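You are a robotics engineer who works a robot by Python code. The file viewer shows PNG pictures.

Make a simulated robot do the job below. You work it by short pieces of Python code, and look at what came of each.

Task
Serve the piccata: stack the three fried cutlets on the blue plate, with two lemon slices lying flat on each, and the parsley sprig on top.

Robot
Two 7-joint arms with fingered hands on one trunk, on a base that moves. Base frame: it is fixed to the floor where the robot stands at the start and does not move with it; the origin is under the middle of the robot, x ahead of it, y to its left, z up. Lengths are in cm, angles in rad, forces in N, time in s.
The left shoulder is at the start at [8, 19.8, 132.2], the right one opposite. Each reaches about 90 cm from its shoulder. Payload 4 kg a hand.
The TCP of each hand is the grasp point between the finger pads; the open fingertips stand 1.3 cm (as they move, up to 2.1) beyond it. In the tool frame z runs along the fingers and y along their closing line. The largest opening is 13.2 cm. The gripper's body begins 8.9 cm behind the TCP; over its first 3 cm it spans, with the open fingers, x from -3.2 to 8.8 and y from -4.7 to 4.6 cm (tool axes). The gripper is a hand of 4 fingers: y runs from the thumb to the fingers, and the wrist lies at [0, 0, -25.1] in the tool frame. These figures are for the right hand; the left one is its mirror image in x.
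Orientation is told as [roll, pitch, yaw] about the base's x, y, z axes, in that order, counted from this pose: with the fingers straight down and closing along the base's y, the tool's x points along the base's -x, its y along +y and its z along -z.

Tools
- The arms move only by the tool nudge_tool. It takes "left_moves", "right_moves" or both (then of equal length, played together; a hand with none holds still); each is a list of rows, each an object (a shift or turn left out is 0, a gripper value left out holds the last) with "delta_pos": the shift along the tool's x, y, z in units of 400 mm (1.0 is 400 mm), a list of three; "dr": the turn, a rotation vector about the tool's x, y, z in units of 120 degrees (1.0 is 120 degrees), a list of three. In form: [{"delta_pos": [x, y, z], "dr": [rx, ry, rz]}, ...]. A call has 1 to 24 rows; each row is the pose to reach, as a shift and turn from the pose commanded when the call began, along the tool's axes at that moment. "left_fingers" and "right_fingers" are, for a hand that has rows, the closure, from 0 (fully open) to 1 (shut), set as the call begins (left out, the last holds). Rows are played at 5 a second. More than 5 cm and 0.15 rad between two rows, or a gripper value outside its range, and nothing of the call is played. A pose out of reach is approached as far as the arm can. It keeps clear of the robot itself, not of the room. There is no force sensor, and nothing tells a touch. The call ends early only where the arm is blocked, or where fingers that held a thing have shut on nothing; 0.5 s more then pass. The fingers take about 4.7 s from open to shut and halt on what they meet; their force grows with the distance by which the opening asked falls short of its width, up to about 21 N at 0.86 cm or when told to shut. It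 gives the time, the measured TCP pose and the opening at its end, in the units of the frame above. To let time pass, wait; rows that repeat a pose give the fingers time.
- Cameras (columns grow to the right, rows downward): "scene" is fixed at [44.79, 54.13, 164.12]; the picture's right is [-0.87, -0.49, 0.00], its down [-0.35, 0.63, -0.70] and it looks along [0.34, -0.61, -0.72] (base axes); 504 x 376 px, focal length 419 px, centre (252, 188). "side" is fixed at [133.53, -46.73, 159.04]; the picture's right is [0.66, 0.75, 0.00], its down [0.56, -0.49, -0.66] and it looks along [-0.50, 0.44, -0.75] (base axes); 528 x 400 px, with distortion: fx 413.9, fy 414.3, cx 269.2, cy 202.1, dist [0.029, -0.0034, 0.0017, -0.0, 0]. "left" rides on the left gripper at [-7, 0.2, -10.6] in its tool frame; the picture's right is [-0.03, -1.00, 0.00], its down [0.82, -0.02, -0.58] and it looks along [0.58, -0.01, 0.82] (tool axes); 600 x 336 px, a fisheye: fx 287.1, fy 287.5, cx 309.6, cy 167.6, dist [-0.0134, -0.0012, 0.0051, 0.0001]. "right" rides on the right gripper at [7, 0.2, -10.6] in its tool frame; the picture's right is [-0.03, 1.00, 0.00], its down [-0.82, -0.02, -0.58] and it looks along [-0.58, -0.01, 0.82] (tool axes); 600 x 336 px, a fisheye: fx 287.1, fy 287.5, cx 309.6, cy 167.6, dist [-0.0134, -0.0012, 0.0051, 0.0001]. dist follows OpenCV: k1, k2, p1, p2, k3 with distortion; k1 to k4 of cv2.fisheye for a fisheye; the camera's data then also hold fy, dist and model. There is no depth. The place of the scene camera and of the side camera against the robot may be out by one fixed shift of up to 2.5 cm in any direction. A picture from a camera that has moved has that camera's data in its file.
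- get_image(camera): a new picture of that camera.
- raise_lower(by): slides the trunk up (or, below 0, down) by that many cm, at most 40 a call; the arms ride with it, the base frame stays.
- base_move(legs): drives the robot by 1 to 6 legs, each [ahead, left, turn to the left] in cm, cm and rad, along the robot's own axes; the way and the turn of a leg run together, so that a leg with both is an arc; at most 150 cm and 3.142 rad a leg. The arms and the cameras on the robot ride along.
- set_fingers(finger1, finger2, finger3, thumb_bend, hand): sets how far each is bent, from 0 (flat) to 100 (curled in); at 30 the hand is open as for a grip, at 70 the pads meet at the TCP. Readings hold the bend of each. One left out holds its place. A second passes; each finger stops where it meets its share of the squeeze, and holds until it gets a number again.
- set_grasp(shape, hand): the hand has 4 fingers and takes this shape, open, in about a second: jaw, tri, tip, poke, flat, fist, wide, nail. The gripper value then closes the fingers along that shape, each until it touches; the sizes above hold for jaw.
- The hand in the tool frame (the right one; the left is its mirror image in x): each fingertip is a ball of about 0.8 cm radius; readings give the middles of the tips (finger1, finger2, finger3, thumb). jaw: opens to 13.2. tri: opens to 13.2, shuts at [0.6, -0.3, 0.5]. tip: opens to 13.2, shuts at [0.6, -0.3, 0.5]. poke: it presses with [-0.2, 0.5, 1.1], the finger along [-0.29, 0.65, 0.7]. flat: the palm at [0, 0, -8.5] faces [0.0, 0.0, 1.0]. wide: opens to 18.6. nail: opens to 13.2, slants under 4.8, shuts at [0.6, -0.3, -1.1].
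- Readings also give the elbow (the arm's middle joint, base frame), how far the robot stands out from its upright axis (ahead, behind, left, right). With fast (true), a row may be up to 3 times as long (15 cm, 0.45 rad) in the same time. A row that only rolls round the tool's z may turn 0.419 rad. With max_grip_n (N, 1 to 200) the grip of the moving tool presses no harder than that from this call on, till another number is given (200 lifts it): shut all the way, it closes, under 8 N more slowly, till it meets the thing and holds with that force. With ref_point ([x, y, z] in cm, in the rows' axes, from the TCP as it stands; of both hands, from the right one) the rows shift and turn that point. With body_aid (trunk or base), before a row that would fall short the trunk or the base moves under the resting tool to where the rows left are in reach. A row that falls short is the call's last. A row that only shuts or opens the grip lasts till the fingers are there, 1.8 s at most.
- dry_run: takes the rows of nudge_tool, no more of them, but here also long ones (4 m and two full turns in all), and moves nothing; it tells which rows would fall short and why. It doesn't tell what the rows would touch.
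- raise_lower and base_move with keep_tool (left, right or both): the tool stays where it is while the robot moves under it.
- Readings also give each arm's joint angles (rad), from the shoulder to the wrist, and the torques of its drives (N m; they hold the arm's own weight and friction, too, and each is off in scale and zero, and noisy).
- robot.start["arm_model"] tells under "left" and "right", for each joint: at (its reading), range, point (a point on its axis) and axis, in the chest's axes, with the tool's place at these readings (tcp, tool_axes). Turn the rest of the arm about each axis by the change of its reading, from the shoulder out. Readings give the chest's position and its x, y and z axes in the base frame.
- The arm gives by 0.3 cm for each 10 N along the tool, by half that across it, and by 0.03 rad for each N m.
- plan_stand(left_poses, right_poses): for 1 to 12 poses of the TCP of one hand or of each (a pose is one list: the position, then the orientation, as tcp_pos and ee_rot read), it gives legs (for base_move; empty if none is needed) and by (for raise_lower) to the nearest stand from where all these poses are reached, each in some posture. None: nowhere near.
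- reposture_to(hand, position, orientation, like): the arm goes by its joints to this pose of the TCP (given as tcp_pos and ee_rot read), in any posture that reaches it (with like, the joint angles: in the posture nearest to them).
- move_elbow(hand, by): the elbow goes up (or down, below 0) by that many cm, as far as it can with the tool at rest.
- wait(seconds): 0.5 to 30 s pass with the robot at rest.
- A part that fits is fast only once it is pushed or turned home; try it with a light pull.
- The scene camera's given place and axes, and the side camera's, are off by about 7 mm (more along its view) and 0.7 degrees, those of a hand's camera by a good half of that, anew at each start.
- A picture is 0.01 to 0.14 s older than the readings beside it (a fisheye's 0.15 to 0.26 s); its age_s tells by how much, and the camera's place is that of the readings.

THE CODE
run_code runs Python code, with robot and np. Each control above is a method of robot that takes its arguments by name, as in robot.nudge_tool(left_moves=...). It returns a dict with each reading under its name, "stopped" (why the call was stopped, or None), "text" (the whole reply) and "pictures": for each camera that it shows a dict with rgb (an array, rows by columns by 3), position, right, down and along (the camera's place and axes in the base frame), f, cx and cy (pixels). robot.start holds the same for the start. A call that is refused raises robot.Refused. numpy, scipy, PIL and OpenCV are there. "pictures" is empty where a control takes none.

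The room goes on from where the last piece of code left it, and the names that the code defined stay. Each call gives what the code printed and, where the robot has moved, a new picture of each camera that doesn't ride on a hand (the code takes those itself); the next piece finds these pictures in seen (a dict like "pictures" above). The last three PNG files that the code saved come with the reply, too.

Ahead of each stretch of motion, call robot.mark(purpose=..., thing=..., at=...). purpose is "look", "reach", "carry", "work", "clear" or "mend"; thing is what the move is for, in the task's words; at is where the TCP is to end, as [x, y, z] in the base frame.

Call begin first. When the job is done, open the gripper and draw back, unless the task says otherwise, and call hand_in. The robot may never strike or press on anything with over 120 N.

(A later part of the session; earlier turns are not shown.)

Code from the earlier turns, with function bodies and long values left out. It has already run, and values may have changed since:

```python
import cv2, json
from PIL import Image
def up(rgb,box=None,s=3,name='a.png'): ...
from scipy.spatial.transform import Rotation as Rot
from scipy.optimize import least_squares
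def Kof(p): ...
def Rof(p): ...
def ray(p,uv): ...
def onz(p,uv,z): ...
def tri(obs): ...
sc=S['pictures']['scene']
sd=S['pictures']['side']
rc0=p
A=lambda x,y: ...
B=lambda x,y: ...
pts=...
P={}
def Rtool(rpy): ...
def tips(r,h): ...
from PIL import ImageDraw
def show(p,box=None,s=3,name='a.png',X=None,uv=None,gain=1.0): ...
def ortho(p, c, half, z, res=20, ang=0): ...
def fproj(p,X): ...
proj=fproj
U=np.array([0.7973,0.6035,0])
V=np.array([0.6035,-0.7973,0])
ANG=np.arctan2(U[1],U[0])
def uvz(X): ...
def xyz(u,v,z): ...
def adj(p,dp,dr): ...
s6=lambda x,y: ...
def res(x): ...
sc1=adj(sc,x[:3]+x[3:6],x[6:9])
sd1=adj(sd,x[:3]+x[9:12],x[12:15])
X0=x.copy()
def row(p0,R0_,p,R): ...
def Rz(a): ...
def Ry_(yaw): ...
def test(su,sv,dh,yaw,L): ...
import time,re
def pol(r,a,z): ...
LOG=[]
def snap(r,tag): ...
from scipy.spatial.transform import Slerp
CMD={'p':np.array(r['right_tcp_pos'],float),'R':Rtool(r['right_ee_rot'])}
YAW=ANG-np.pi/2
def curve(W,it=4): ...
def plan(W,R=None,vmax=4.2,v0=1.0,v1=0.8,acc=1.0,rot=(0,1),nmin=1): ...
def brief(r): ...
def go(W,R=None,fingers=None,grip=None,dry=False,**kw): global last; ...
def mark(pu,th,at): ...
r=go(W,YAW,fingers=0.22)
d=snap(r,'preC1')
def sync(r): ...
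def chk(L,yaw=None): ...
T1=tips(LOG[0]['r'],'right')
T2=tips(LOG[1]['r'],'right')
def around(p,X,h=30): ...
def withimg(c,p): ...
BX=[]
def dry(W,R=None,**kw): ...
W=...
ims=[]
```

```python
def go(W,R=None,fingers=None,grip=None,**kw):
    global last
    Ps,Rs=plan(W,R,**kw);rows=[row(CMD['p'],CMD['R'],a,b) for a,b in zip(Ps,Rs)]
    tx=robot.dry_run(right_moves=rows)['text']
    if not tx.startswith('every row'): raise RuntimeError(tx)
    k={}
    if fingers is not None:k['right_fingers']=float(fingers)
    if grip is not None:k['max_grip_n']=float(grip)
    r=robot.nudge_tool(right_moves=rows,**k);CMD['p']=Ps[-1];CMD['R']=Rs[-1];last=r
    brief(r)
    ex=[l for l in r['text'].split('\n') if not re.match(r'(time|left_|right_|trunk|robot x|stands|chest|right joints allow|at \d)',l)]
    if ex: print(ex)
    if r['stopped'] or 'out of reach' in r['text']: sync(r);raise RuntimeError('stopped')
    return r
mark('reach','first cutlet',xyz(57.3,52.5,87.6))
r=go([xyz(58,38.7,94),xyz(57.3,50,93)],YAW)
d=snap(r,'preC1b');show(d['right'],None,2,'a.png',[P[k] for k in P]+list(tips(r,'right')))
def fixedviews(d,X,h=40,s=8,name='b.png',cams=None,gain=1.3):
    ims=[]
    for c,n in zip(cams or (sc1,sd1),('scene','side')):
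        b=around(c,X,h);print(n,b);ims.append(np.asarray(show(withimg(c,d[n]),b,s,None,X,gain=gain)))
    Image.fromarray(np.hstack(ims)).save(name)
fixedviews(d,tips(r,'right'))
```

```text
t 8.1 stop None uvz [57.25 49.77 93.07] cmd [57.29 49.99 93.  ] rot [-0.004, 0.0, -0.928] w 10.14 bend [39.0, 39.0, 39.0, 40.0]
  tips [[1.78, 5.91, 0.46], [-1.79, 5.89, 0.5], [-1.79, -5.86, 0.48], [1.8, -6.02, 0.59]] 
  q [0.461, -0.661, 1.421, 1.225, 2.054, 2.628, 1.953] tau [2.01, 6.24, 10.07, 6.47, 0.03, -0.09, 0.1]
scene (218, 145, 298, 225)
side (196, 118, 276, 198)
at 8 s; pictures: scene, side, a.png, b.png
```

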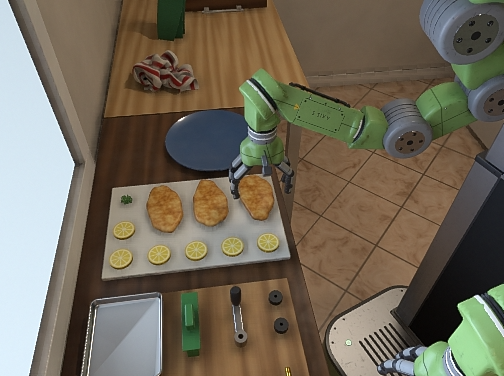

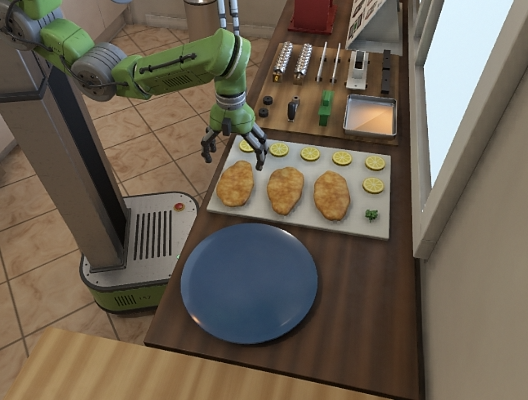

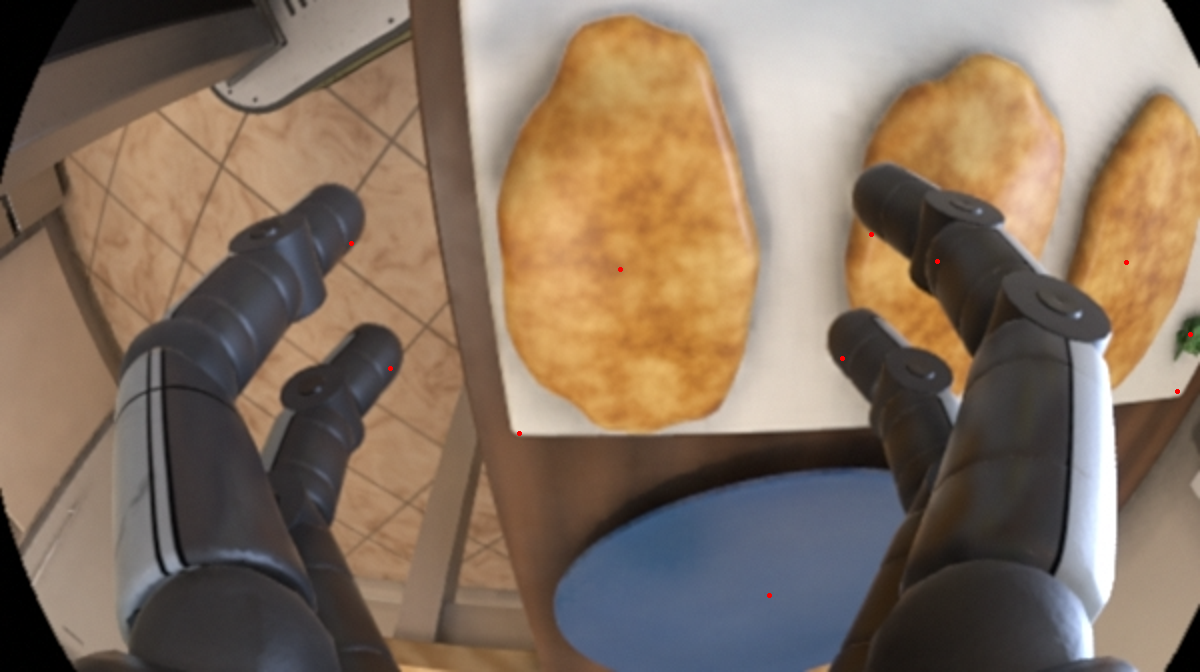

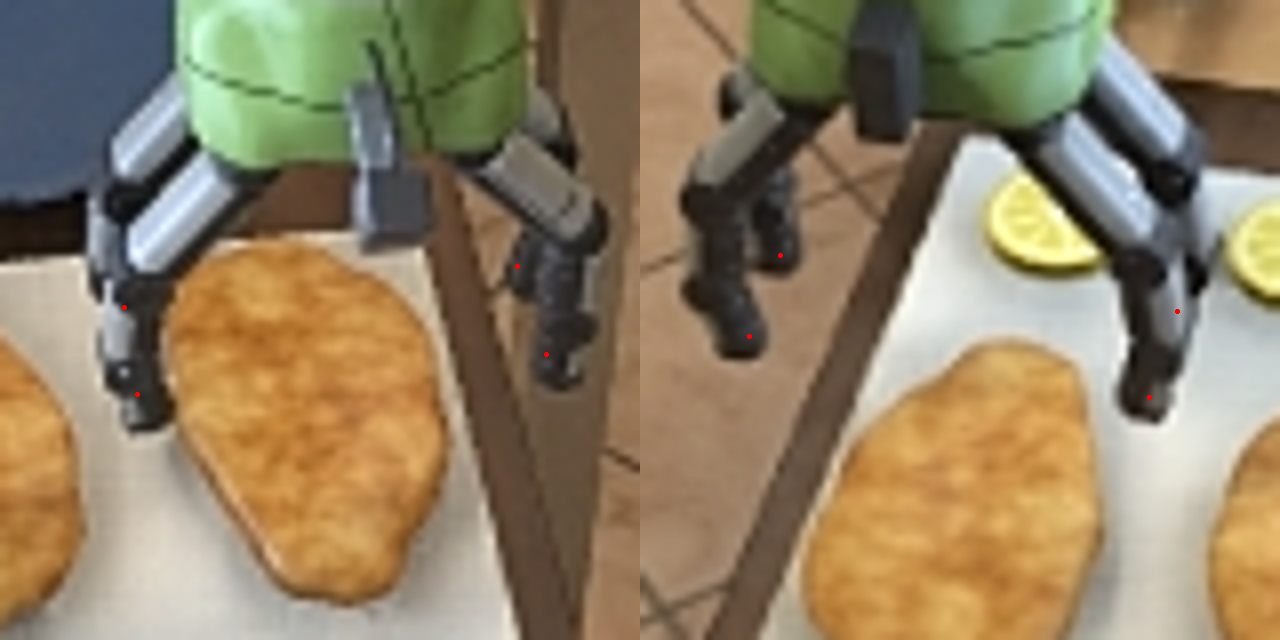

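```python
from scipy.optimize import minimize
from scipy.ndimage import map_coordinates,gaussian_filter
def lemon(p,X,z=None,search=1.4):
    z=X[2] if z is None else z;res=25;half=4.5
    im=ortho(p,X,half,z,res,ANG).astype(float);g=gaussian_filter(im.sum(2),1.2);n=g.shape[0]
    rr=np.arange(.2,2.25,.1)*res;th=np.arange(100)/100*2*np.pi
    dx=rr[:,None]*np.cos(th);dy=rr[:,None]*np.sin(th)
    ye=gaussian_filter(((im[...,1]-im[...,2]>18)&(im[...,1]>.86*im[...,0])).astype(float),30)
    m=int(search*res);c0=n//2;sub=ye[c0-m:c0+m,c0-m:c0+m];iy,ix=np.unravel_index(sub.argmax(),sub.shape);cx,cy=ix+c0-m,iy+c0-m
    def cost(c):
        a=map_coordinates(g,[c[1]+dy,c[0]+dx],order=1,mode='nearest');return ((a-np.roll(a,50,1))**2).mean()/a.var()
    b=min(((cost((cx+i,cy+j)),cx+i,cy+j) for i in range(-16,17,2) for j in range(-16,17,2)))
    o=minimize(cost,b[1:],method='Nelder-Mead',options={'initial_simplex':[b[1:],(b[1]+1,b[2]),(b[1],b[2]+1)]})
    c=(o.x-n/2+.5)/res;Xw=np.array([X[0],X[1],z])-c[1]*U+c[0]*V
    return Xw,proj(p,Xw)[0],o.fun
OBS=[] # (name, cam key, uv, sigma)
for i in range(1,7):
    k='L%d'%i
    for ck,q in (('sc',sc1),('sd',sd1),(0,LOG[0]['right']),(1,LOG[1]['right'])):
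        if ck==0 and i>2: continue
        Xw,uv,cst=lemon(q,P[k]);print(k,ck,uvz(Xw),uv,round(cst,2));OBS.append((k,ck,uv,.25 if i<5 or ck!=1 else .5))
def tiles(L,h=12,s=12,name='a.png',ncol=5,gain=1.):
    ims=[]
    for q,uv in L:
        b=(int(uv[0])-h,int(uv[1])-h,int(uv[0])+h,int(uv[1])+h);ims.append(np.asarray(show(q,b,s,None,uv=[uv],gain=gain)))
    while len(ims)%ncol: ims.append(ims[0]*0)
    Image.fromarray(np.vstack([np.hstack(ims[i:i+ncol]) for i in range(0,len(ims),ncol)])).save(name)
CO=[('bA',0,(245.5,17)),('bB',0,(200.5,290)),('bC',1,(307,319)),('bD',2,(256,217))]+[(k,'sc',pts[k][0]) for k in('bA','bB','bC','bD')]+[(k,'sd',pts[k][1]) for k in('bA','bB','bC','bD')]
CO+=[('k1',0,(344.3,116.8)),('k1',1,(473,9.2)),('cr',0,(381.7,209.3)),('cr',1,(554.3,65))]
img=lambda ck:{'sc':sc,'sd':sd}.get(ck) or LOG[ck]['right']
tiles([(img(c),uv) for _,c,uv in CO],ncol=4)
show(LOG[2]['right'],(130,70,480,210),4,'b.png',gain=1.6)
```

```text
L1 sc [57.05 37.94 86.65] [267.78 241.42] 1.16
L1 sd [57.07 37.81 86.65] [248.24 143.93] 1.0
L1 0 [56.87 38.88 86.65] [185.27  57.77] 1.37
L1 1 [56.51 38.08 86.65] [313.58  70.91] 1.5
L2 sc [65.12 37.97 86.68] [232.   245.49] 1.25
L2 sd [65.17 37.9  86.68] [278.85 148.28] 0.95
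L2 0 [65.35 39.2  86.68] [172.11 140.04] 1.36
L2 1 [64.87 38.05 86.68] [359.62 147.07] 1.28
L3 sc [73.16 38.08 86.68] [195.75 249.41] 1.27
L3 sd [73.18 37.91 86.68] [309.82 152.57] 1.02
L3 1 [73.19 38.09 86.68] [390.52 203.69] 1.39
L4 sc [81.24 38.12 86.73] [158.68 253.49] 1.26
L4 sd [81.22 37.96 86.73] [341.59 156.86] 1.08
L4 1 [81.66 38.23 86.73] [410.73 244.75] 1.25
L5 sc [89.56 38.25 86.76] [119.84 257.56] 1.31
L5 sd [89.36 38.1  86.76] [374.51 161.66] 1.0
L5 1 [90.04 38.25 86.76] [424.81 273.  ] 0.94
L6 sc [89.25 46.1  86.8 ] [123.57 229.  ] 1.26
L6 sd [89.36 46.02 86.8 ] [373.28 184.22] 1.14
L6 1 [90.01 46.45 86.8 ] [375.57 291.3 ] 0.9
at 8 s; pictures: a.png, b.png
```

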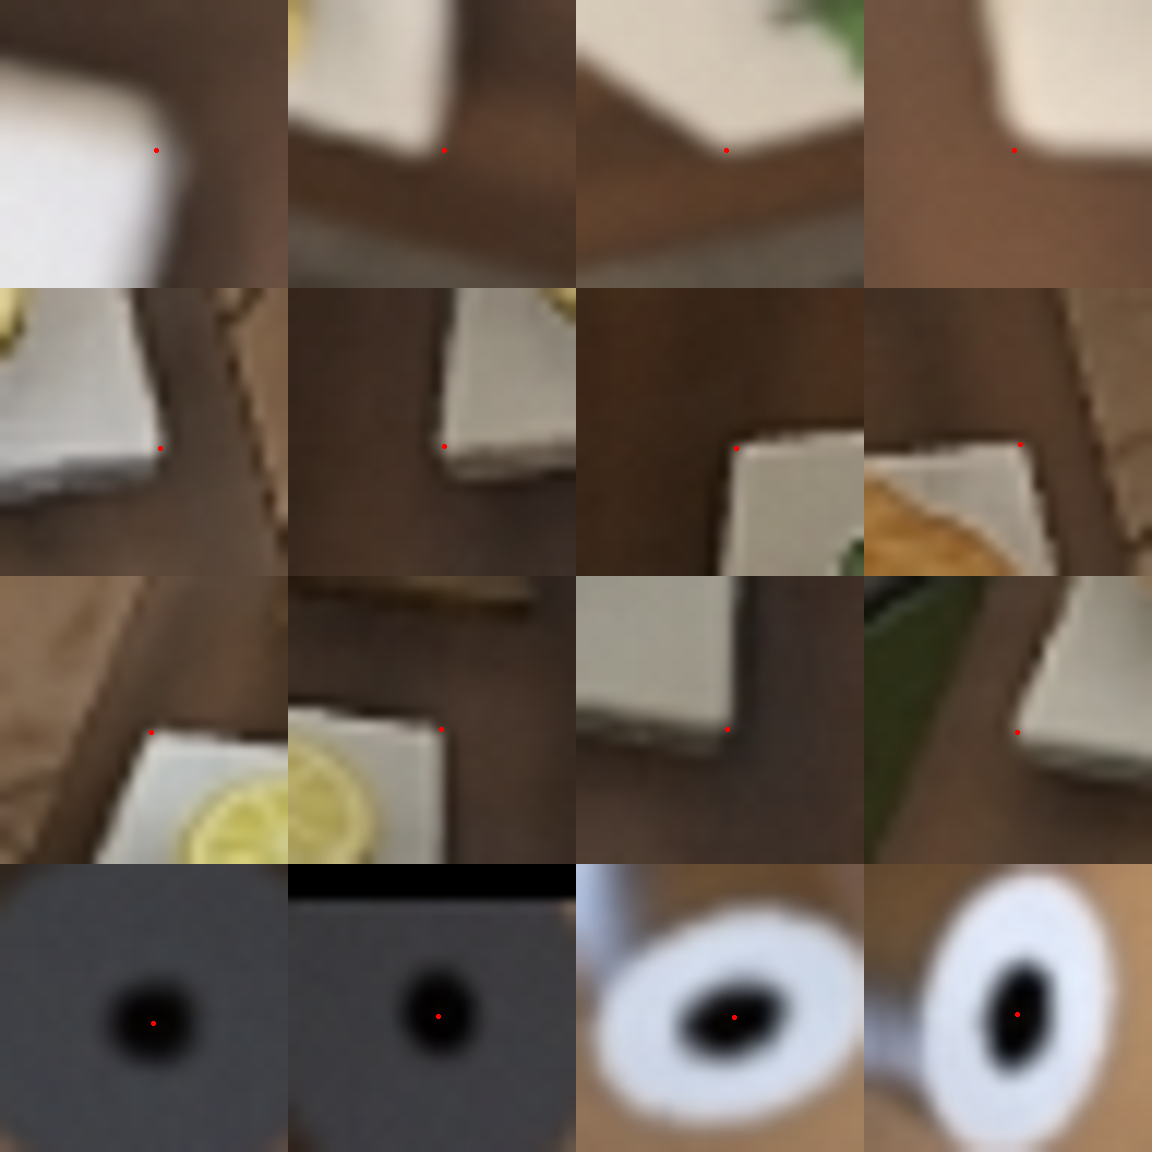

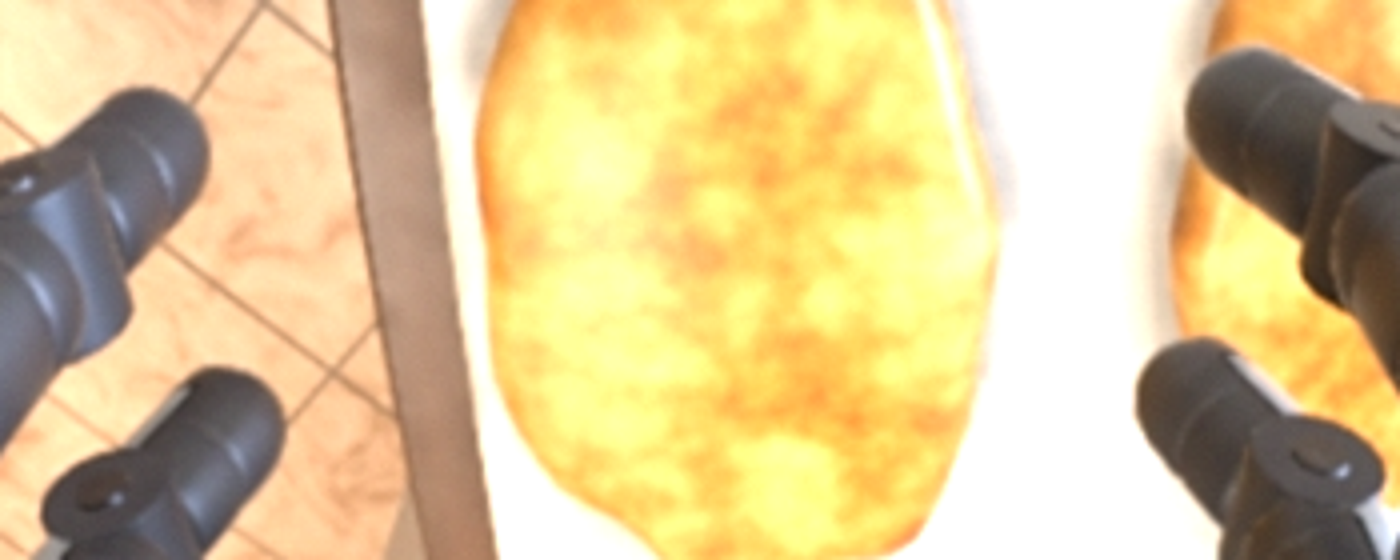

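```python
def lemon(p,X,z=None,search=1.4):
    z=X[2] if z is None else z;res=25;half=4.5
    im=ortho(p,X,half,z,res,ANG).astype(float);g=gaussian_filter(im.sum(2),1.2);n=g.shape[0]
    rr=np.arange(.2,2.3,.1)*res;th=np.arange(108)/108*2*np.pi
    dx=rr[:,None]*np.cos(th);dy=rr[:,None]*np.sin(th);c0=n//2;m=int(search*res)
    def cost(c):
        a=map_coordinates(g,[c[1]+dy,c[0]+dx],order=1,mode='nearest');return a.reshape(len(rr),9,12).var(1).mean()/a.var()
    b=min(((cost((c0+i,c0+j)),c0+i,c0+j) for i in range(-m,m+1,2) for j in range(-m,m+1,2)))
    o=minimize(cost,b[1:],method='Nelder-Mead',options={'initial_simplex':[b[1:],(b[1]+1,b[2]),(b[1],b[2]+1)]})
    c=(o.x-n/2+.5)/res;Xw=np.array([X[0],X[1],z])-c[1]*U+c[0]*V
    return Xw,proj(p,Xw)[0],o.fun
OBS=[]
for i in range(1,7):
    k='L%d'%i
    for ck,q in (('sc',sc1),('sd',sd1),(0,LOG[0]['right']),(1,LOG[1]['right'])):
        if ck==0 and i>2: continue
        Xw,uv,cst=lemon(q,P[k]);print(k,ck,uvz(Xw),uv,round(cst,2));OBS.append((k,ck,uv,.15 if i<5 or ck!=1 else .3))
CO[0]=('bA',0,(246,15.5));CO[1]=('bB',0,(199.7,290.6));CO[3]=('bD',2,(256,217))
OBS+=[(k,c,np.array(uv),.5 if k[0]=='b' else .25) for k,c,uv in CO]
TO=[] # fingertip obs in fixed cams: (log idx, tip idx, cam, uv)
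f10=lambda b,x,y:(b[0]+(x%600)/10-.5,b[1]+(y%600)/10-.5)
TO+=[(0,2,'sc',f10(BX[0],43,83)),(0,3,'sd',f10(BX[1],860,492)),(0,2,'sd',f10(BX[1],1010,475)),(0,1,'sd',f10(BX[1],935,153))]
TO+=[(1,1,'sc',f10(BX[2],152,1117)),(1,0,'sc',f10(BX[2],328,1163)),(1,3,'sc',f10(BX[2],510,755)),(1,3,'sd',f10(BX[3],670,997)),(1,2,'sd',f10(BX[3],787,1062)),(1,0,'sd',f10(BX[3],1022,770))]
f8=lambda b,x,y:(b[0]+(x%640)/8-.5,b[1]+y/8-.5)
TO+=[(2,0,'sc',f8((218,145),148,408)),(2,3,'sc',f8((218,145),559,366)),(2,2,'sd',f8((196,118),742,336)),(2,3,'sd',f8((196,118),778,250)),(2,1,'sd',f8((196,118),1144,398))]
def tcp(i): rr=LOG[i]['r'];return np.array(rr['right_tcp_pos']),Rtool(rr['right_ee_rot'])
def hcam(i,he,dp=np.zeros(6)):
    p,R=tcp(i);return adj(LOG[i]['right'],R@he[:3]+dp[:3],R@he[3:6]+dp[3:6])
CAL={}
def bundle(extra=None,verbose=True):
    names=sorted({o[0] for o in OBS});views=sorted({o[1] for o in OBS if isinstance(o[1],int)}|{o[0] for o in TO})
    def unpack(x):
        c={'sc':adj(sc,x[:3]+x[3:6],x[6:9]),'sd':adj(sd,x[:3]+x[9:12],x[12:15])}
        dp={v:x[22+6*j:28+6*j] for j,v in enumerate(views)}
        for v in views:c[v]=hcam(v,x[15:21],dp[v])
        o=22+6*len(views);return c,dp,{k:x[o+3*j:o+3*j+3] for j,k in enumerate(names)}
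    def res(x):
        c,dp,Q=unpack(x)
        r=[x[:3]/1.5,x[3:6]/.5,x[6:9]/.008,x[9:12]/.5,x[12:15]/.008,x[15:18]/.35,x[18:21]/.006,x[21:22]/.1]
        for v in views:r+=[dp[v][:3]/.07,dp[v][3:]/.002]
        for k,ck,uv,s in OBS:r.append((proj(c[ck],Q[k])[0]-uv)/s)
        for i,j,ck,uv in TO:r.append((proj(c[ck],tips(LOG[i]['r'],'right')[j]+dp[i][:3]-[0,0,x[21]])[0]-uv)/.6)
        zl=np.array([Q['L%d'%i][2] for i in range(1,7)]);r.append((zl-zl.mean())/.02)
        zl=np.array([Q['b'+i][2] for i in 'ABCD']);r.append((zl-zl.mean())/.03)
        if extra:r+=extra(x,c,dp,Q)
        return np.concatenate(r)
    x0=np.r_[X0[:15],np.zeros(7+6*len(views)),np.zeros(3*len(names))];c,_,_=unpack(x0)
    x0[22+6*len(views):]=np.concatenate([tri([(c[o[1]],o[2]) for o in OBS if o[0]==k])[0] for k in names])
    o=least_squares(res,x0,loss='soft_l1',f_scale=2);x=o.x;c,dp,Q=unpack(x);sg=np.sqrt(np.diag(np.linalg.inv(o.jac.T@o.jac)))
    CAL.update(x=x,c=c,dp=dp,Q=Q,he=x[15:21])
    if verbose:
        print('cost',o.cost,len(o.fun)-len(x),'he',x[15:18],np.degrees(x[18:21]),'sig',sg[15:18],'shift',x[:3],x[21])
        for v in views:print(v,uvz(dp[v][:3]),np.degrees(dp[v][3:]))
        for j,k in enumerate(names):print(k,uvz(Q[k]),sg[22+6*len(views)+3*j:][:3])
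    return o
o=bundle()
q=CAL['c'][2];pp,RR=tcp(2)
hb=lambda x,y:(130+x/4-.5,70+y/4-.5)
HT=[hb(1250,112),hb(1195,397),hb(228,425),hb(147,150)]
print(proj(hcam(2,CAL['he']),tips(LOG[2]['r'],'right'))-HT)
```

```text
L1 sc [57.06 37.99 86.65] [267.7  241.24] 0.08
L1 sd [57.08 37.86 86.65] [248.23 144.05] 0.12
L1 0 [56.91 39.04 86.65] [183.57  57.79] 0.01
L1 1 [56.59 38.19 86.65] [312.95  72.32] 0.06
L2 sc [65.13 38.03 86.68] [231.95 245.28] 0.1
L2 sd [65.15 37.9  86.68] [278.76 148.26] 0.13
L2 0 [65.34 39.06 86.68] [173.42 140.32] 0.06
L2 1 [64.95 38.16 86.68] [358.94 148.25] 0.04
L3 sc [73.2  38.11 86.68] [195.58 249.32] 0.09
L3 sd [73.19 37.92 86.68] [309.85 152.6 ] 0.13
L3 1 [73.32 38.14 86.68] [390.51 204.64] 0.14
L4 sc [81.27 38.12 86.73] [158.5  253.52] 0.07
L4 sd [81.25 37.99 86.73] [341.71 156.95] 0.11
L4 1 [81.64 38.13 86.73] [411.38 244.39] 0.16
L5 sc [89.48 38.26 86.76] [120.18 257.49] 0.1
L5 sd [89.43 38.09 86.76] [374.79 161.67] 0.18
L5 1 [90.06 38.2  86.76] [425.2  272.94] 0.16
L6 sc [89.32 46.14 86.8 ] [123.28 228.9 ] 0.1
L6 sd [89.31 45.99 86.8 ] [373.07 184.1 ] 0.13
L6 1 [90.   46.38 86.8 ] [375.96 291.15] 0.18
cost 17.340652554788555 76 he [-1.05  0.14  0.35] [-0.37  0.31  0.13] sig [0.07 0.08 0.15] shift [ 0.43  1.07 -0.9 ] -0.029620789797789267
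0 [-0.01  0.06 -0.  ] [-0.09  0.03 -0.05]
1 [-0.02 -0.06 -0.03] [ 0.02 -0.05 -0.  ]
2 [0.02 0.   0.03] [ 0.02 -0.04  0.04]
L1 [57.31 38.23 87.11] [0.06 0.07 0.13]
L2 [65.37 38.24 87.11] [0.07 0.08 0.14]
L3 [73.42 38.23 87.11] [0.09 0.1  0.14]
L4 [81.48 38.24 87.11] [0.12 0.13 0.14]
L5 [89.66 38.32 87.11] [0.15 0.16 0.14]
L6 [89.54 46.21 87.11] [0.16 0.15 0.14]
bA [52.95 34.13 86.3 ] [0.08 0.08 0.15]
bB [93.47 34.19 86.3 ] [0.18 0.19 0.15]
bC [93.48 60.79 86.29] [0.21 0.18 0.15]
bD [52.88 60.73 86.3 ] [0.11 0.12 0.15]
cr [66.06 16.88 88.26] [0.12 0.27 0.27]
k1 [58.26 24.2  87.64] [0.09 0.13 0.22]
[[-4.42  1.2 ]
 [-5.06 -1.61]
 [-2.51 -2.26]
 [-3.26 -0.84]]
at 8 s; pictures: none, as the robot has not moved
```

```python
HT0=[(80+1170/3-.5,60+115/3-.5),(80+1120/3-.5,60+323/3-.5),(80+250/3-.5,60+350/3-.5),(80+187/3-.5,60+150/3-.5)]
def nomtips(y,z=.5): return np.array([[1.8,y,z],[-1.8,y,z],[-1.8,-y,z],[1.8,-y,z]])
def extra(x,c,dp,Q):
    out=[]
    for i,y,H in((0,7.4,HT0),(2,5.92,HT)):
        pp,RR=tcp(i);out.append(((proj(hcam(i,x[15:21]),pp+nomtips(y)@RR.T)-H)/1.2).ravel())
    return out
o=bundle(extra);print(o.fun[-16:]*1.2)
Q=CAL['Q'];sc1=CAL['c']['sc'];sd1=CAL['c']['sd']
def gridded(q,cu,cv_,half,z,res,marks=(),circles=()):
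    im=Image.fromarray(ortho(q,xyz(cu,cv_,0),half,z,res,ANG));dr=ImageDraw.Draw(im);n=im.width
    px=lambda u,v:(n/2+(v-cv_)*res,n/2-(u-cu)*res)
    for u in range(int(np.ceil(cu-half)),int(cu+half)+1):
        for v in range(int(np.ceil(cv_-half)),int(cv_+half)+1):
            x,y=px(u,v);dr.rectangle((x-.5,y-.5,x+.5,y+.5),fill=(0,0,255))
        dr.text((1,px(u,0)[1]-5),str(u),fill=(255,0,0))
    for v in range(int(np.ceil(cv_-half)),int(cv_+half)+1):dr.text((px(0,v)[0]-5,1),str(v),fill=(255,0,0))
    for u,v,rad in circles:
        x,y=px(u,v);dr.ellipse((x-rad*res,y-rad*res,x+rad*res,y+rad*res),outline=(255,0,0))
    return np.asarray(im)
# height of the cutlets' top by texture correlation between views
def ncc(q1,q2,X,half,z):
    f=lambda q:(lambda g:gaussian_filter(g,2)-gaussian_filter(g,10))(ortho(q,X,half,z,15,ANG).astype(float)[...,1])
    a,b=f(q1),f(q2);a-=a.mean();b-=b.mean();return (a*b).sum()/np.sqrt((a*a).sum()*(b*b).sum())
zs=np.arange(86.5,89,.05)
for a,b,X in((0,2,xyz(57.6,51,0)),('sd',2,xyz(57.6,51,0)),('sc','sd',xyz(57.6,51,0)),('sc','sd',xyz(69.3,51,0)),('sc','sd',xyz(80.2,51,0)),(1,'sd',xyz(69.3,51,0))):
    n=[ncc(CAL['c'][a],CAL['c'][b],X,2.6,z) for z in zs];print(a,b,zs[np.argmax(n)],max(n))
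Image.fromarray(np.hstack([gridded(CAL['c'][k],59,51.5,9,87.2,40) for k in (2,0)])).save('a.png')
show(rc0,(290,255,450,336),9,'b.png')
```

```text
cost 33.23374127199015 92 he [-1.01  0.03  0.38] [-0.49  0.33  0.24] sig [0.04 0.06 0.05] shift [ 0.51  1.11 -0.86] -0.02584255816955269
0 [-0.02  0.04  0.  ] [-0.03  0.03 -0.03]
1 [ 0.01 -0.06 -0.04] [ 0.05 -0.06  0.01]
2 [0.01 0.02 0.04] [ 0.02 -0.06  0.06]
L1 [57.27 38.27 87.07] [0.06 0.06 0.1 ]
L2 [65.33 38.29 87.08] [0.07 0.07 0.1 ]
L3 [73.39 38.31 87.07] [0.09 0.09 0.1 ]
L4 [81.46 38.33 87.08] [0.12 0.11 0.1 ]
L5 [89.64 38.43 87.08] [0.15 0.13 0.1 ]
L6 [89.51 46.31 87.08] [0.15 0.13 0.1 ]
bA [52.92 34.17 86.25] [0.07 0.07 0.12]
bB [93.45 34.3  86.26] [0.17 0.16 0.12]
bC [93.42 60.9  86.25] [0.21 0.16 0.12]
bD [52.77 60.72 86.25] [0.1  0.12 0.12]
cr [66.01 16.99 88.34] [0.09 0.26 0.25]
k1 [58.23 24.27 87.68] [0.07 0.12 0.2 ]
[ 3.26  0.65  3.3  -1.75 -0.29 -1.91 -0.42 -0.13 -2.47  1.46 -2.61 -0.7  -1.45 -0.88 -0.37  1.16]
0 2 87.64999999999993 0.8239313265871819
sd 2 87.94999999999992 0.8158572329003607
sc sd 87.89999999999992 0.9644476994429767
sc sd 87.89999999999992 0.9792553098704295
sc sd 87.89999999999992 0.9820493336341983
1 sd 87.89999999999992 0.9713412055531316
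at 8 s; pictures: a.png, b.png
```

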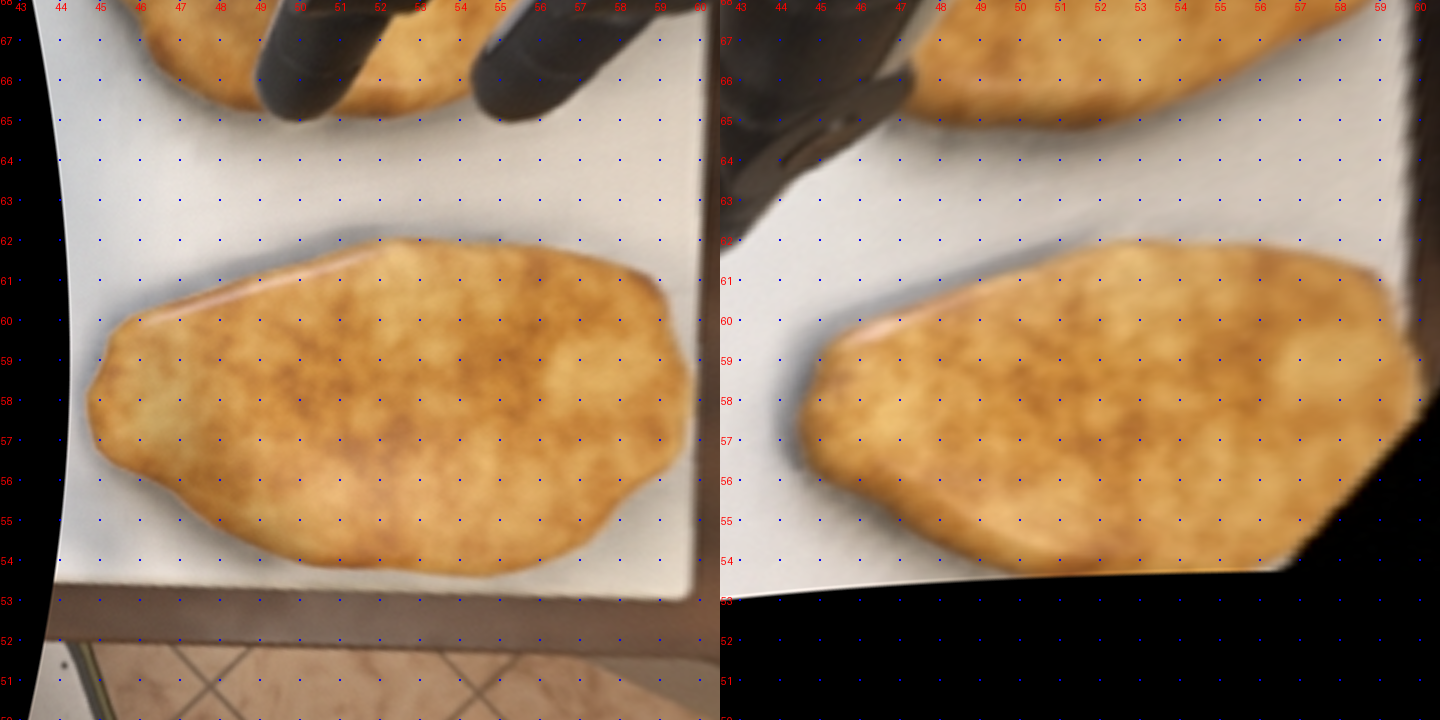

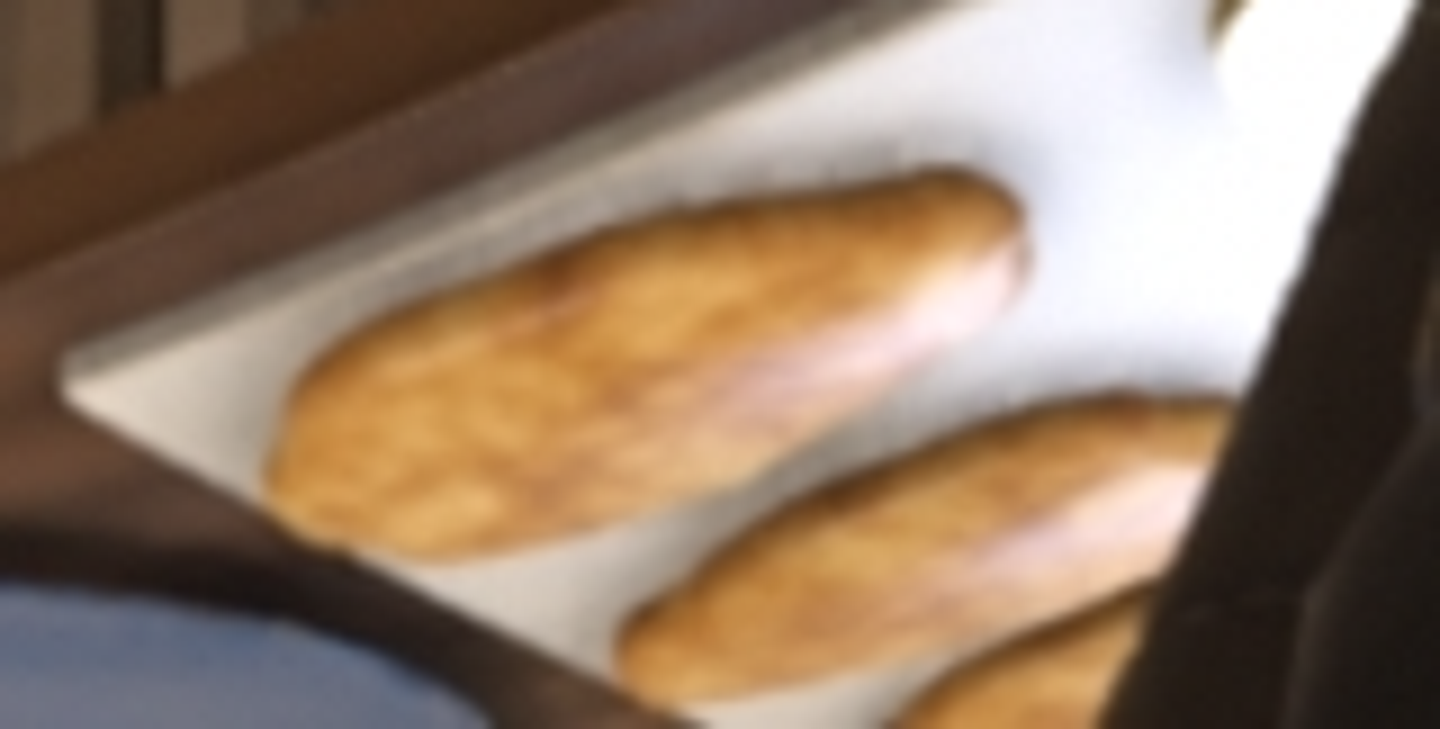

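```python
def cmdtips():
    tx=robot.dry_run(right_moves=[{'delta_pos':[0,0,0]}])['text'];return np.array(json.loads(tx.split('(base frame):')[1].split('\n')[0]))
ct=cmdtips();print(uvz(ct),uvz(ct.mean(0)),uvz(CMD['p']))
CMD['p'][:2]=ct.mean(0)[:2]
G=xyz(57.85,53.0,87.68)
mark('reach','first cutlet',G)
r=go([xyz(57.85,53.0,90.5),G],YAW,v1=.5,acc=.7)
d=snap(r,'C1down')
r=go([G],fingers=1,grip=8)
d=snap(r,'C1grip');show(d['right'],None,2,'a.png');fixedviews(d,tips(r,'right'))
```

```text
[[63.33 48.06 92.5 ]
 [63.33 51.7  92.5 ]
 [51.55 51.69 92.5 ]
 [51.41 48.07 92.5 ]] [57.4  49.88 92.5 ] [57.29 49.99 93.  ]
t 9.5 stop None uvz [57.98 53.11 87.62] cmd [57.84 52.99 87.68] rot [-0.004, 0.0, -0.925] w 10.14 bend [39.0, 39.0, 39.0, 40.0]
  tips [[1.78, 5.91, 0.46], [-1.79, 5.89, 0.5], [-1.79, -5.86, 0.48], [1.8, -6.02, 0.59]] 
  q [0.548, -0.539, 1.175, 1.258, 2.203, 2.438, 2.012] tau [1.93, 6.9, 9.89, 7.07, 0.21, -0.25, 0.16]
t 11.4 stop None uvz [58.02 53.07 87.64] cmd [57.84 52.99 87.68] rot [0.001, 0.001, -0.925] w 7.63 bend [48.0, 47.0, 46.0, 47.0]
  tips [[1.82, 4.46, 0.43], [-1.82, 4.65, 0.5], [-1.82, -4.72, 0.47], [1.78, -4.71, 0.52]] 
  q [0.548, -0.541, 1.173, 1.265, 2.208, 2.435, 2.016] tau [2.36, 5.67, 8.75, 6.27, 0.15, -0.1, 0.16]
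scene (214, 153, 294, 233)
side (196, 144, 276, 224)
at 11 s; pictures: scene, side, a.png, b.png
```

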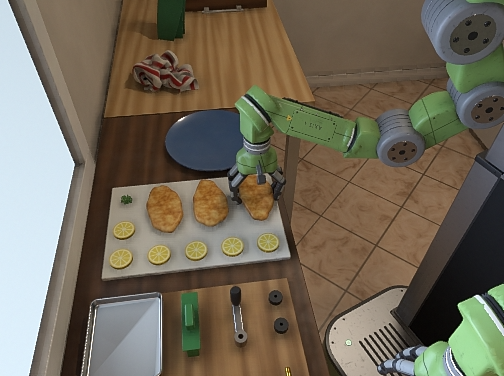

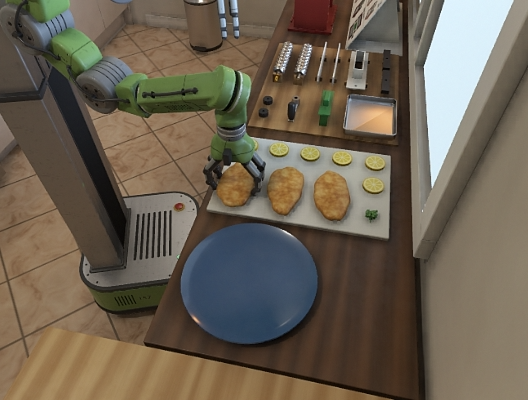

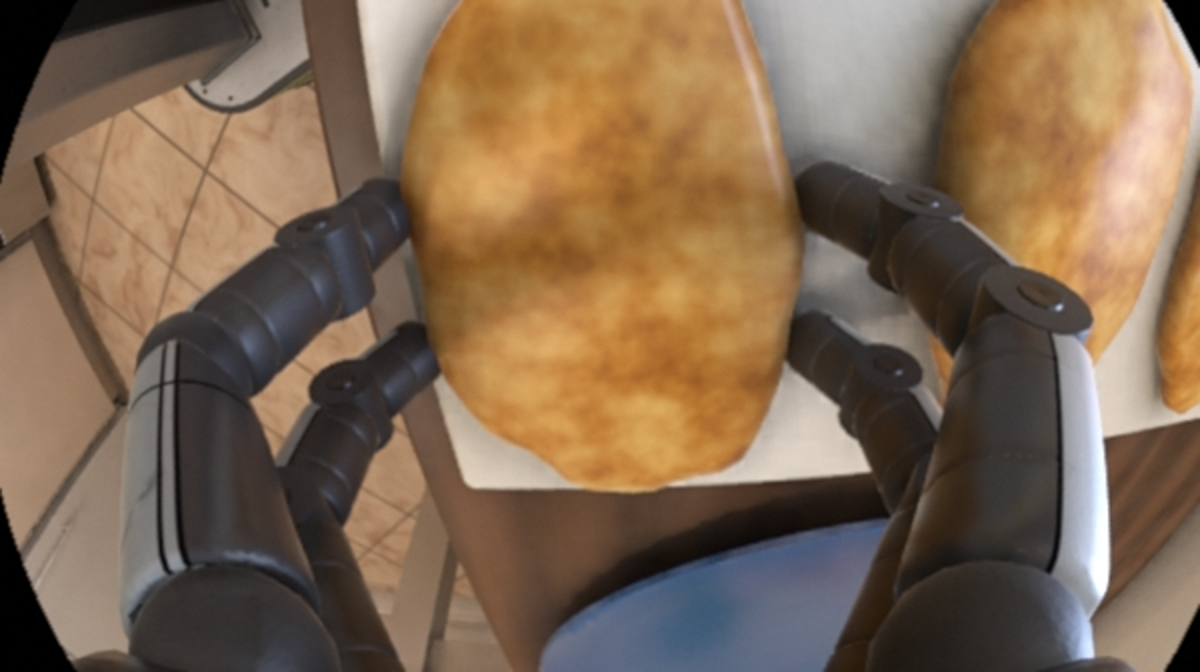

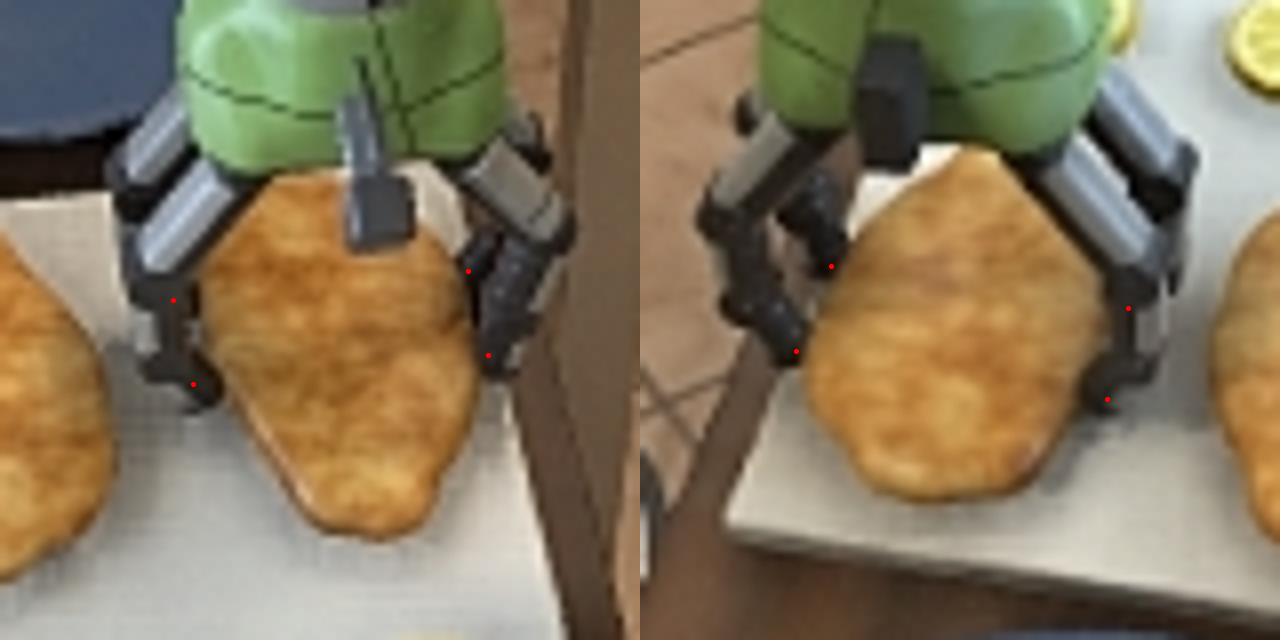

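```python
HC=lambda i:hcam(i%len(LOG),CAL['he'])
def rimpts(q,c,z,rad=13.3):
    res=15;im=ortho(q,c,16,z,res,ANG).astype(float);b=im[...,2]-im[...,0];n=len(b);out=[]
    for a in np.arange(0,6.28,.1):
        rr=np.arange(rad-1.5,rad+1.5,.03);s=map_coordinates(b,[n/2-.5-rr*res*np.cos(a),n/2-.5+rr*res*np.sin(a)],order=1)
        g=map_coordinates(im[...,2],[n/2-.5-rr*res*np.cos(a),n/2-.5+rr*res*np.sin(a)],order=1)
        if s[:15].mean()>25 and s[-15:].mean()<-5:
            k=np.argmin(np.gradient(gaussian_filter(g,3)));X=np.array([c[0],c[1],z])+rr[k]*(np.cos(a)*U+np.sin(a)*V);out.append(proj(q,X)[0])
    return np.array(out)
c=xyz(66.7,76.8,87)
cams=[sc1,sd1,CAL['c'][2],HC(4)];RP=[rimpts(q,c,87) for q in cams]
def rs(x): return np.concatenate([np.linalg.norm(uvz(onz(q,pp,x[2]))[:,:2]-x[:2],axis=1)-x[3] for q,pp in zip(cams,RP)])
o=least_squares(rs,[66.7,76.8,87,13.3],loss='soft_l1',f_scale=.1);PL=o.x;print(PL,np.std(o.fun),[len(a) for a in RP])
ims=[]
for q in cams[:3]:
    g=ortho(q,xyz(*PL[:3]),15,85.6,16,ANG).astype(float).sum(2);g=gaussian_filter(g,1);m=np.median(g[200:280,60:150]);ims.append(np.clip((g-m)*2.5+128,0,255).astype(np.uint8))
Image.fromarray(np.hstack(ims)).save('a.png')
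zs=np.arange(83.5,87,.05)
for a,b,X in((CAL['c'][0],sd1,xyz(55,32,0)),(CAL['c'][2],sd1,xyz(55,65,0)),(CAL['c'][2],sd1,xyz(63,73,0)),(sc1,sd1,xyz(66,75,0))):
    n=[ncc(a,b,X,2.5,z) for z in zs];print(zs[np.argmax(n)],max(n))
# table front edge
print([uvz(onz(sd1,[(144,342),(200,209.5)],z)) for z in(85,)],[uvz(onz(rc0,[(200+600/4,180+315/4)],z)) for z in (84.5,85,85.5)])
Image.fromarray(np.hstack([gridded(withimg(q,im),56,v,5,86.25,60) for q,im,v in ((sd1,sd,61),(sc1,sc,34))])).save('b.png')
print(uvz(sd1['position']),uvz(sc1['position']))
```

```text
[66.6  76.33 86.95 13.42] 0.21595983798229312 [53, 62, 25, 13]
86.14999999999985 0.9511030090245304
84.74999999999993 0.4250582101305574
85.59999999999988 0.2954649754402134
85.79999999999987 0.22479097964091957
[array([[50.95, 92.17, 85.  ],
       [51.11, 60.37, 85.  ]])] [array([[50.68, 49.19, 84.5 ]]), array([[50.08, 48.87, 85.  ]]), array([[49.48, 48.54, 85.5 ]])]
[ 79.4  117.37 158.02] [ 69.52 -16.86 163.33]
at 11 s; pictures: a.png, b.png
```

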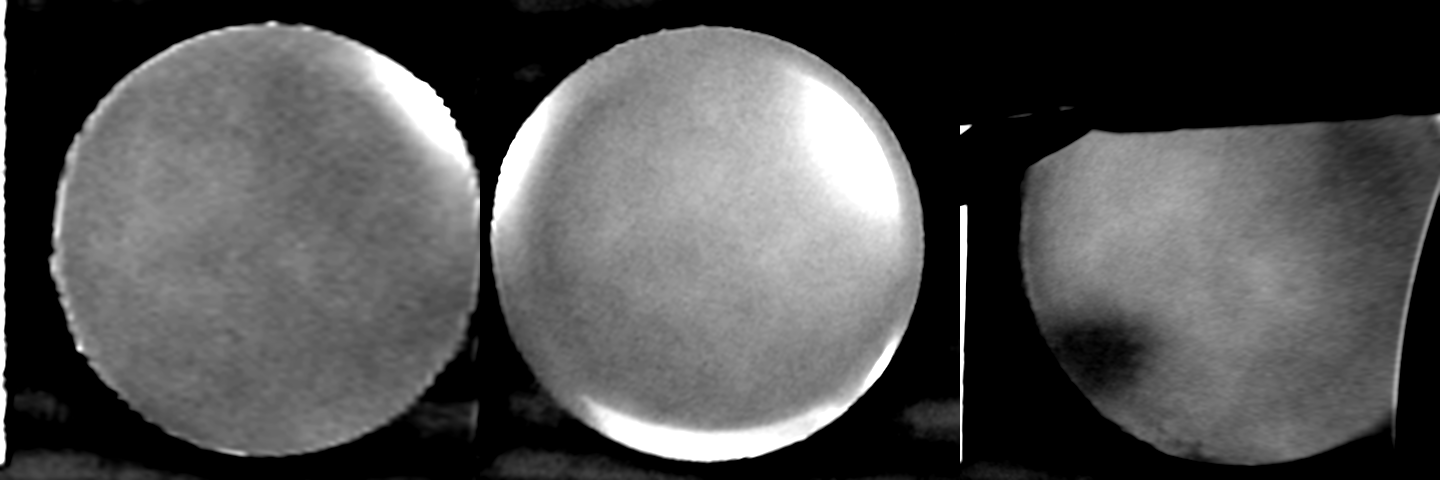

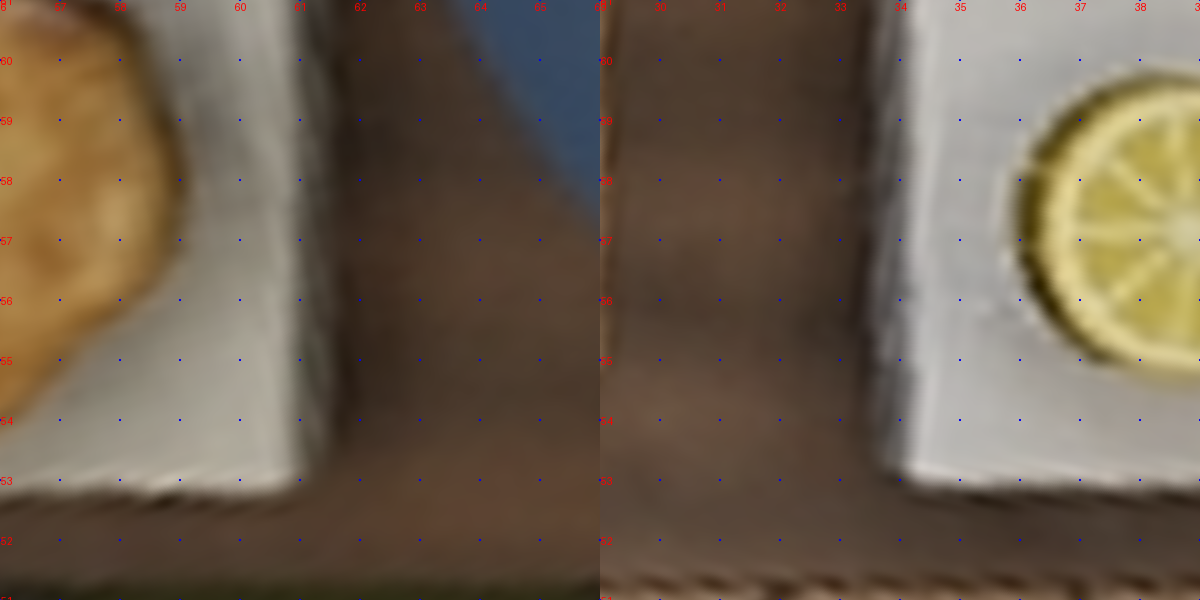

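```python
Tg=xyz(66.5,76.9,87.25)
mark('carry','first cutlet',Tg)
r=go([CMD['p']+[0,0,5],xyz(66.5,76.9,93),xyz(66.5,76.9,88.0)],v0=.6,v1=.5,acc=.6,vmax=3.5)
d=snap(r,'C1over');show(d['right'],None,2,'a.png');fixedviews(d,tips(r,'right'),h=50,s=7)
```

```text
t 15.4 stop None uvz [66.5  76.98 87.9 ] cmd [66.49 76.89 88.  ] rot [-0.005, 0.001, -0.925] w 7.58 bend [48.0, 47.0, 46.0, 47.0]
  tips [[1.82, 4.46, 0.43], [-1.82, 4.65, 0.5], [-1.82, -4.72, 0.47], [1.78, -4.71, 0.52]] 
  q [0.981, 0.288, 0.805, 0.653, 2.381, 2.173, 1.758] tau [1.99, 16.01, 12.28, 7.47, 0.02, -0.13, 0.1]
scene (162, 84, 262, 184)
side (197, 227, 297, 327)
at 15 s; pictures: scene, side, a.png, b.png
```

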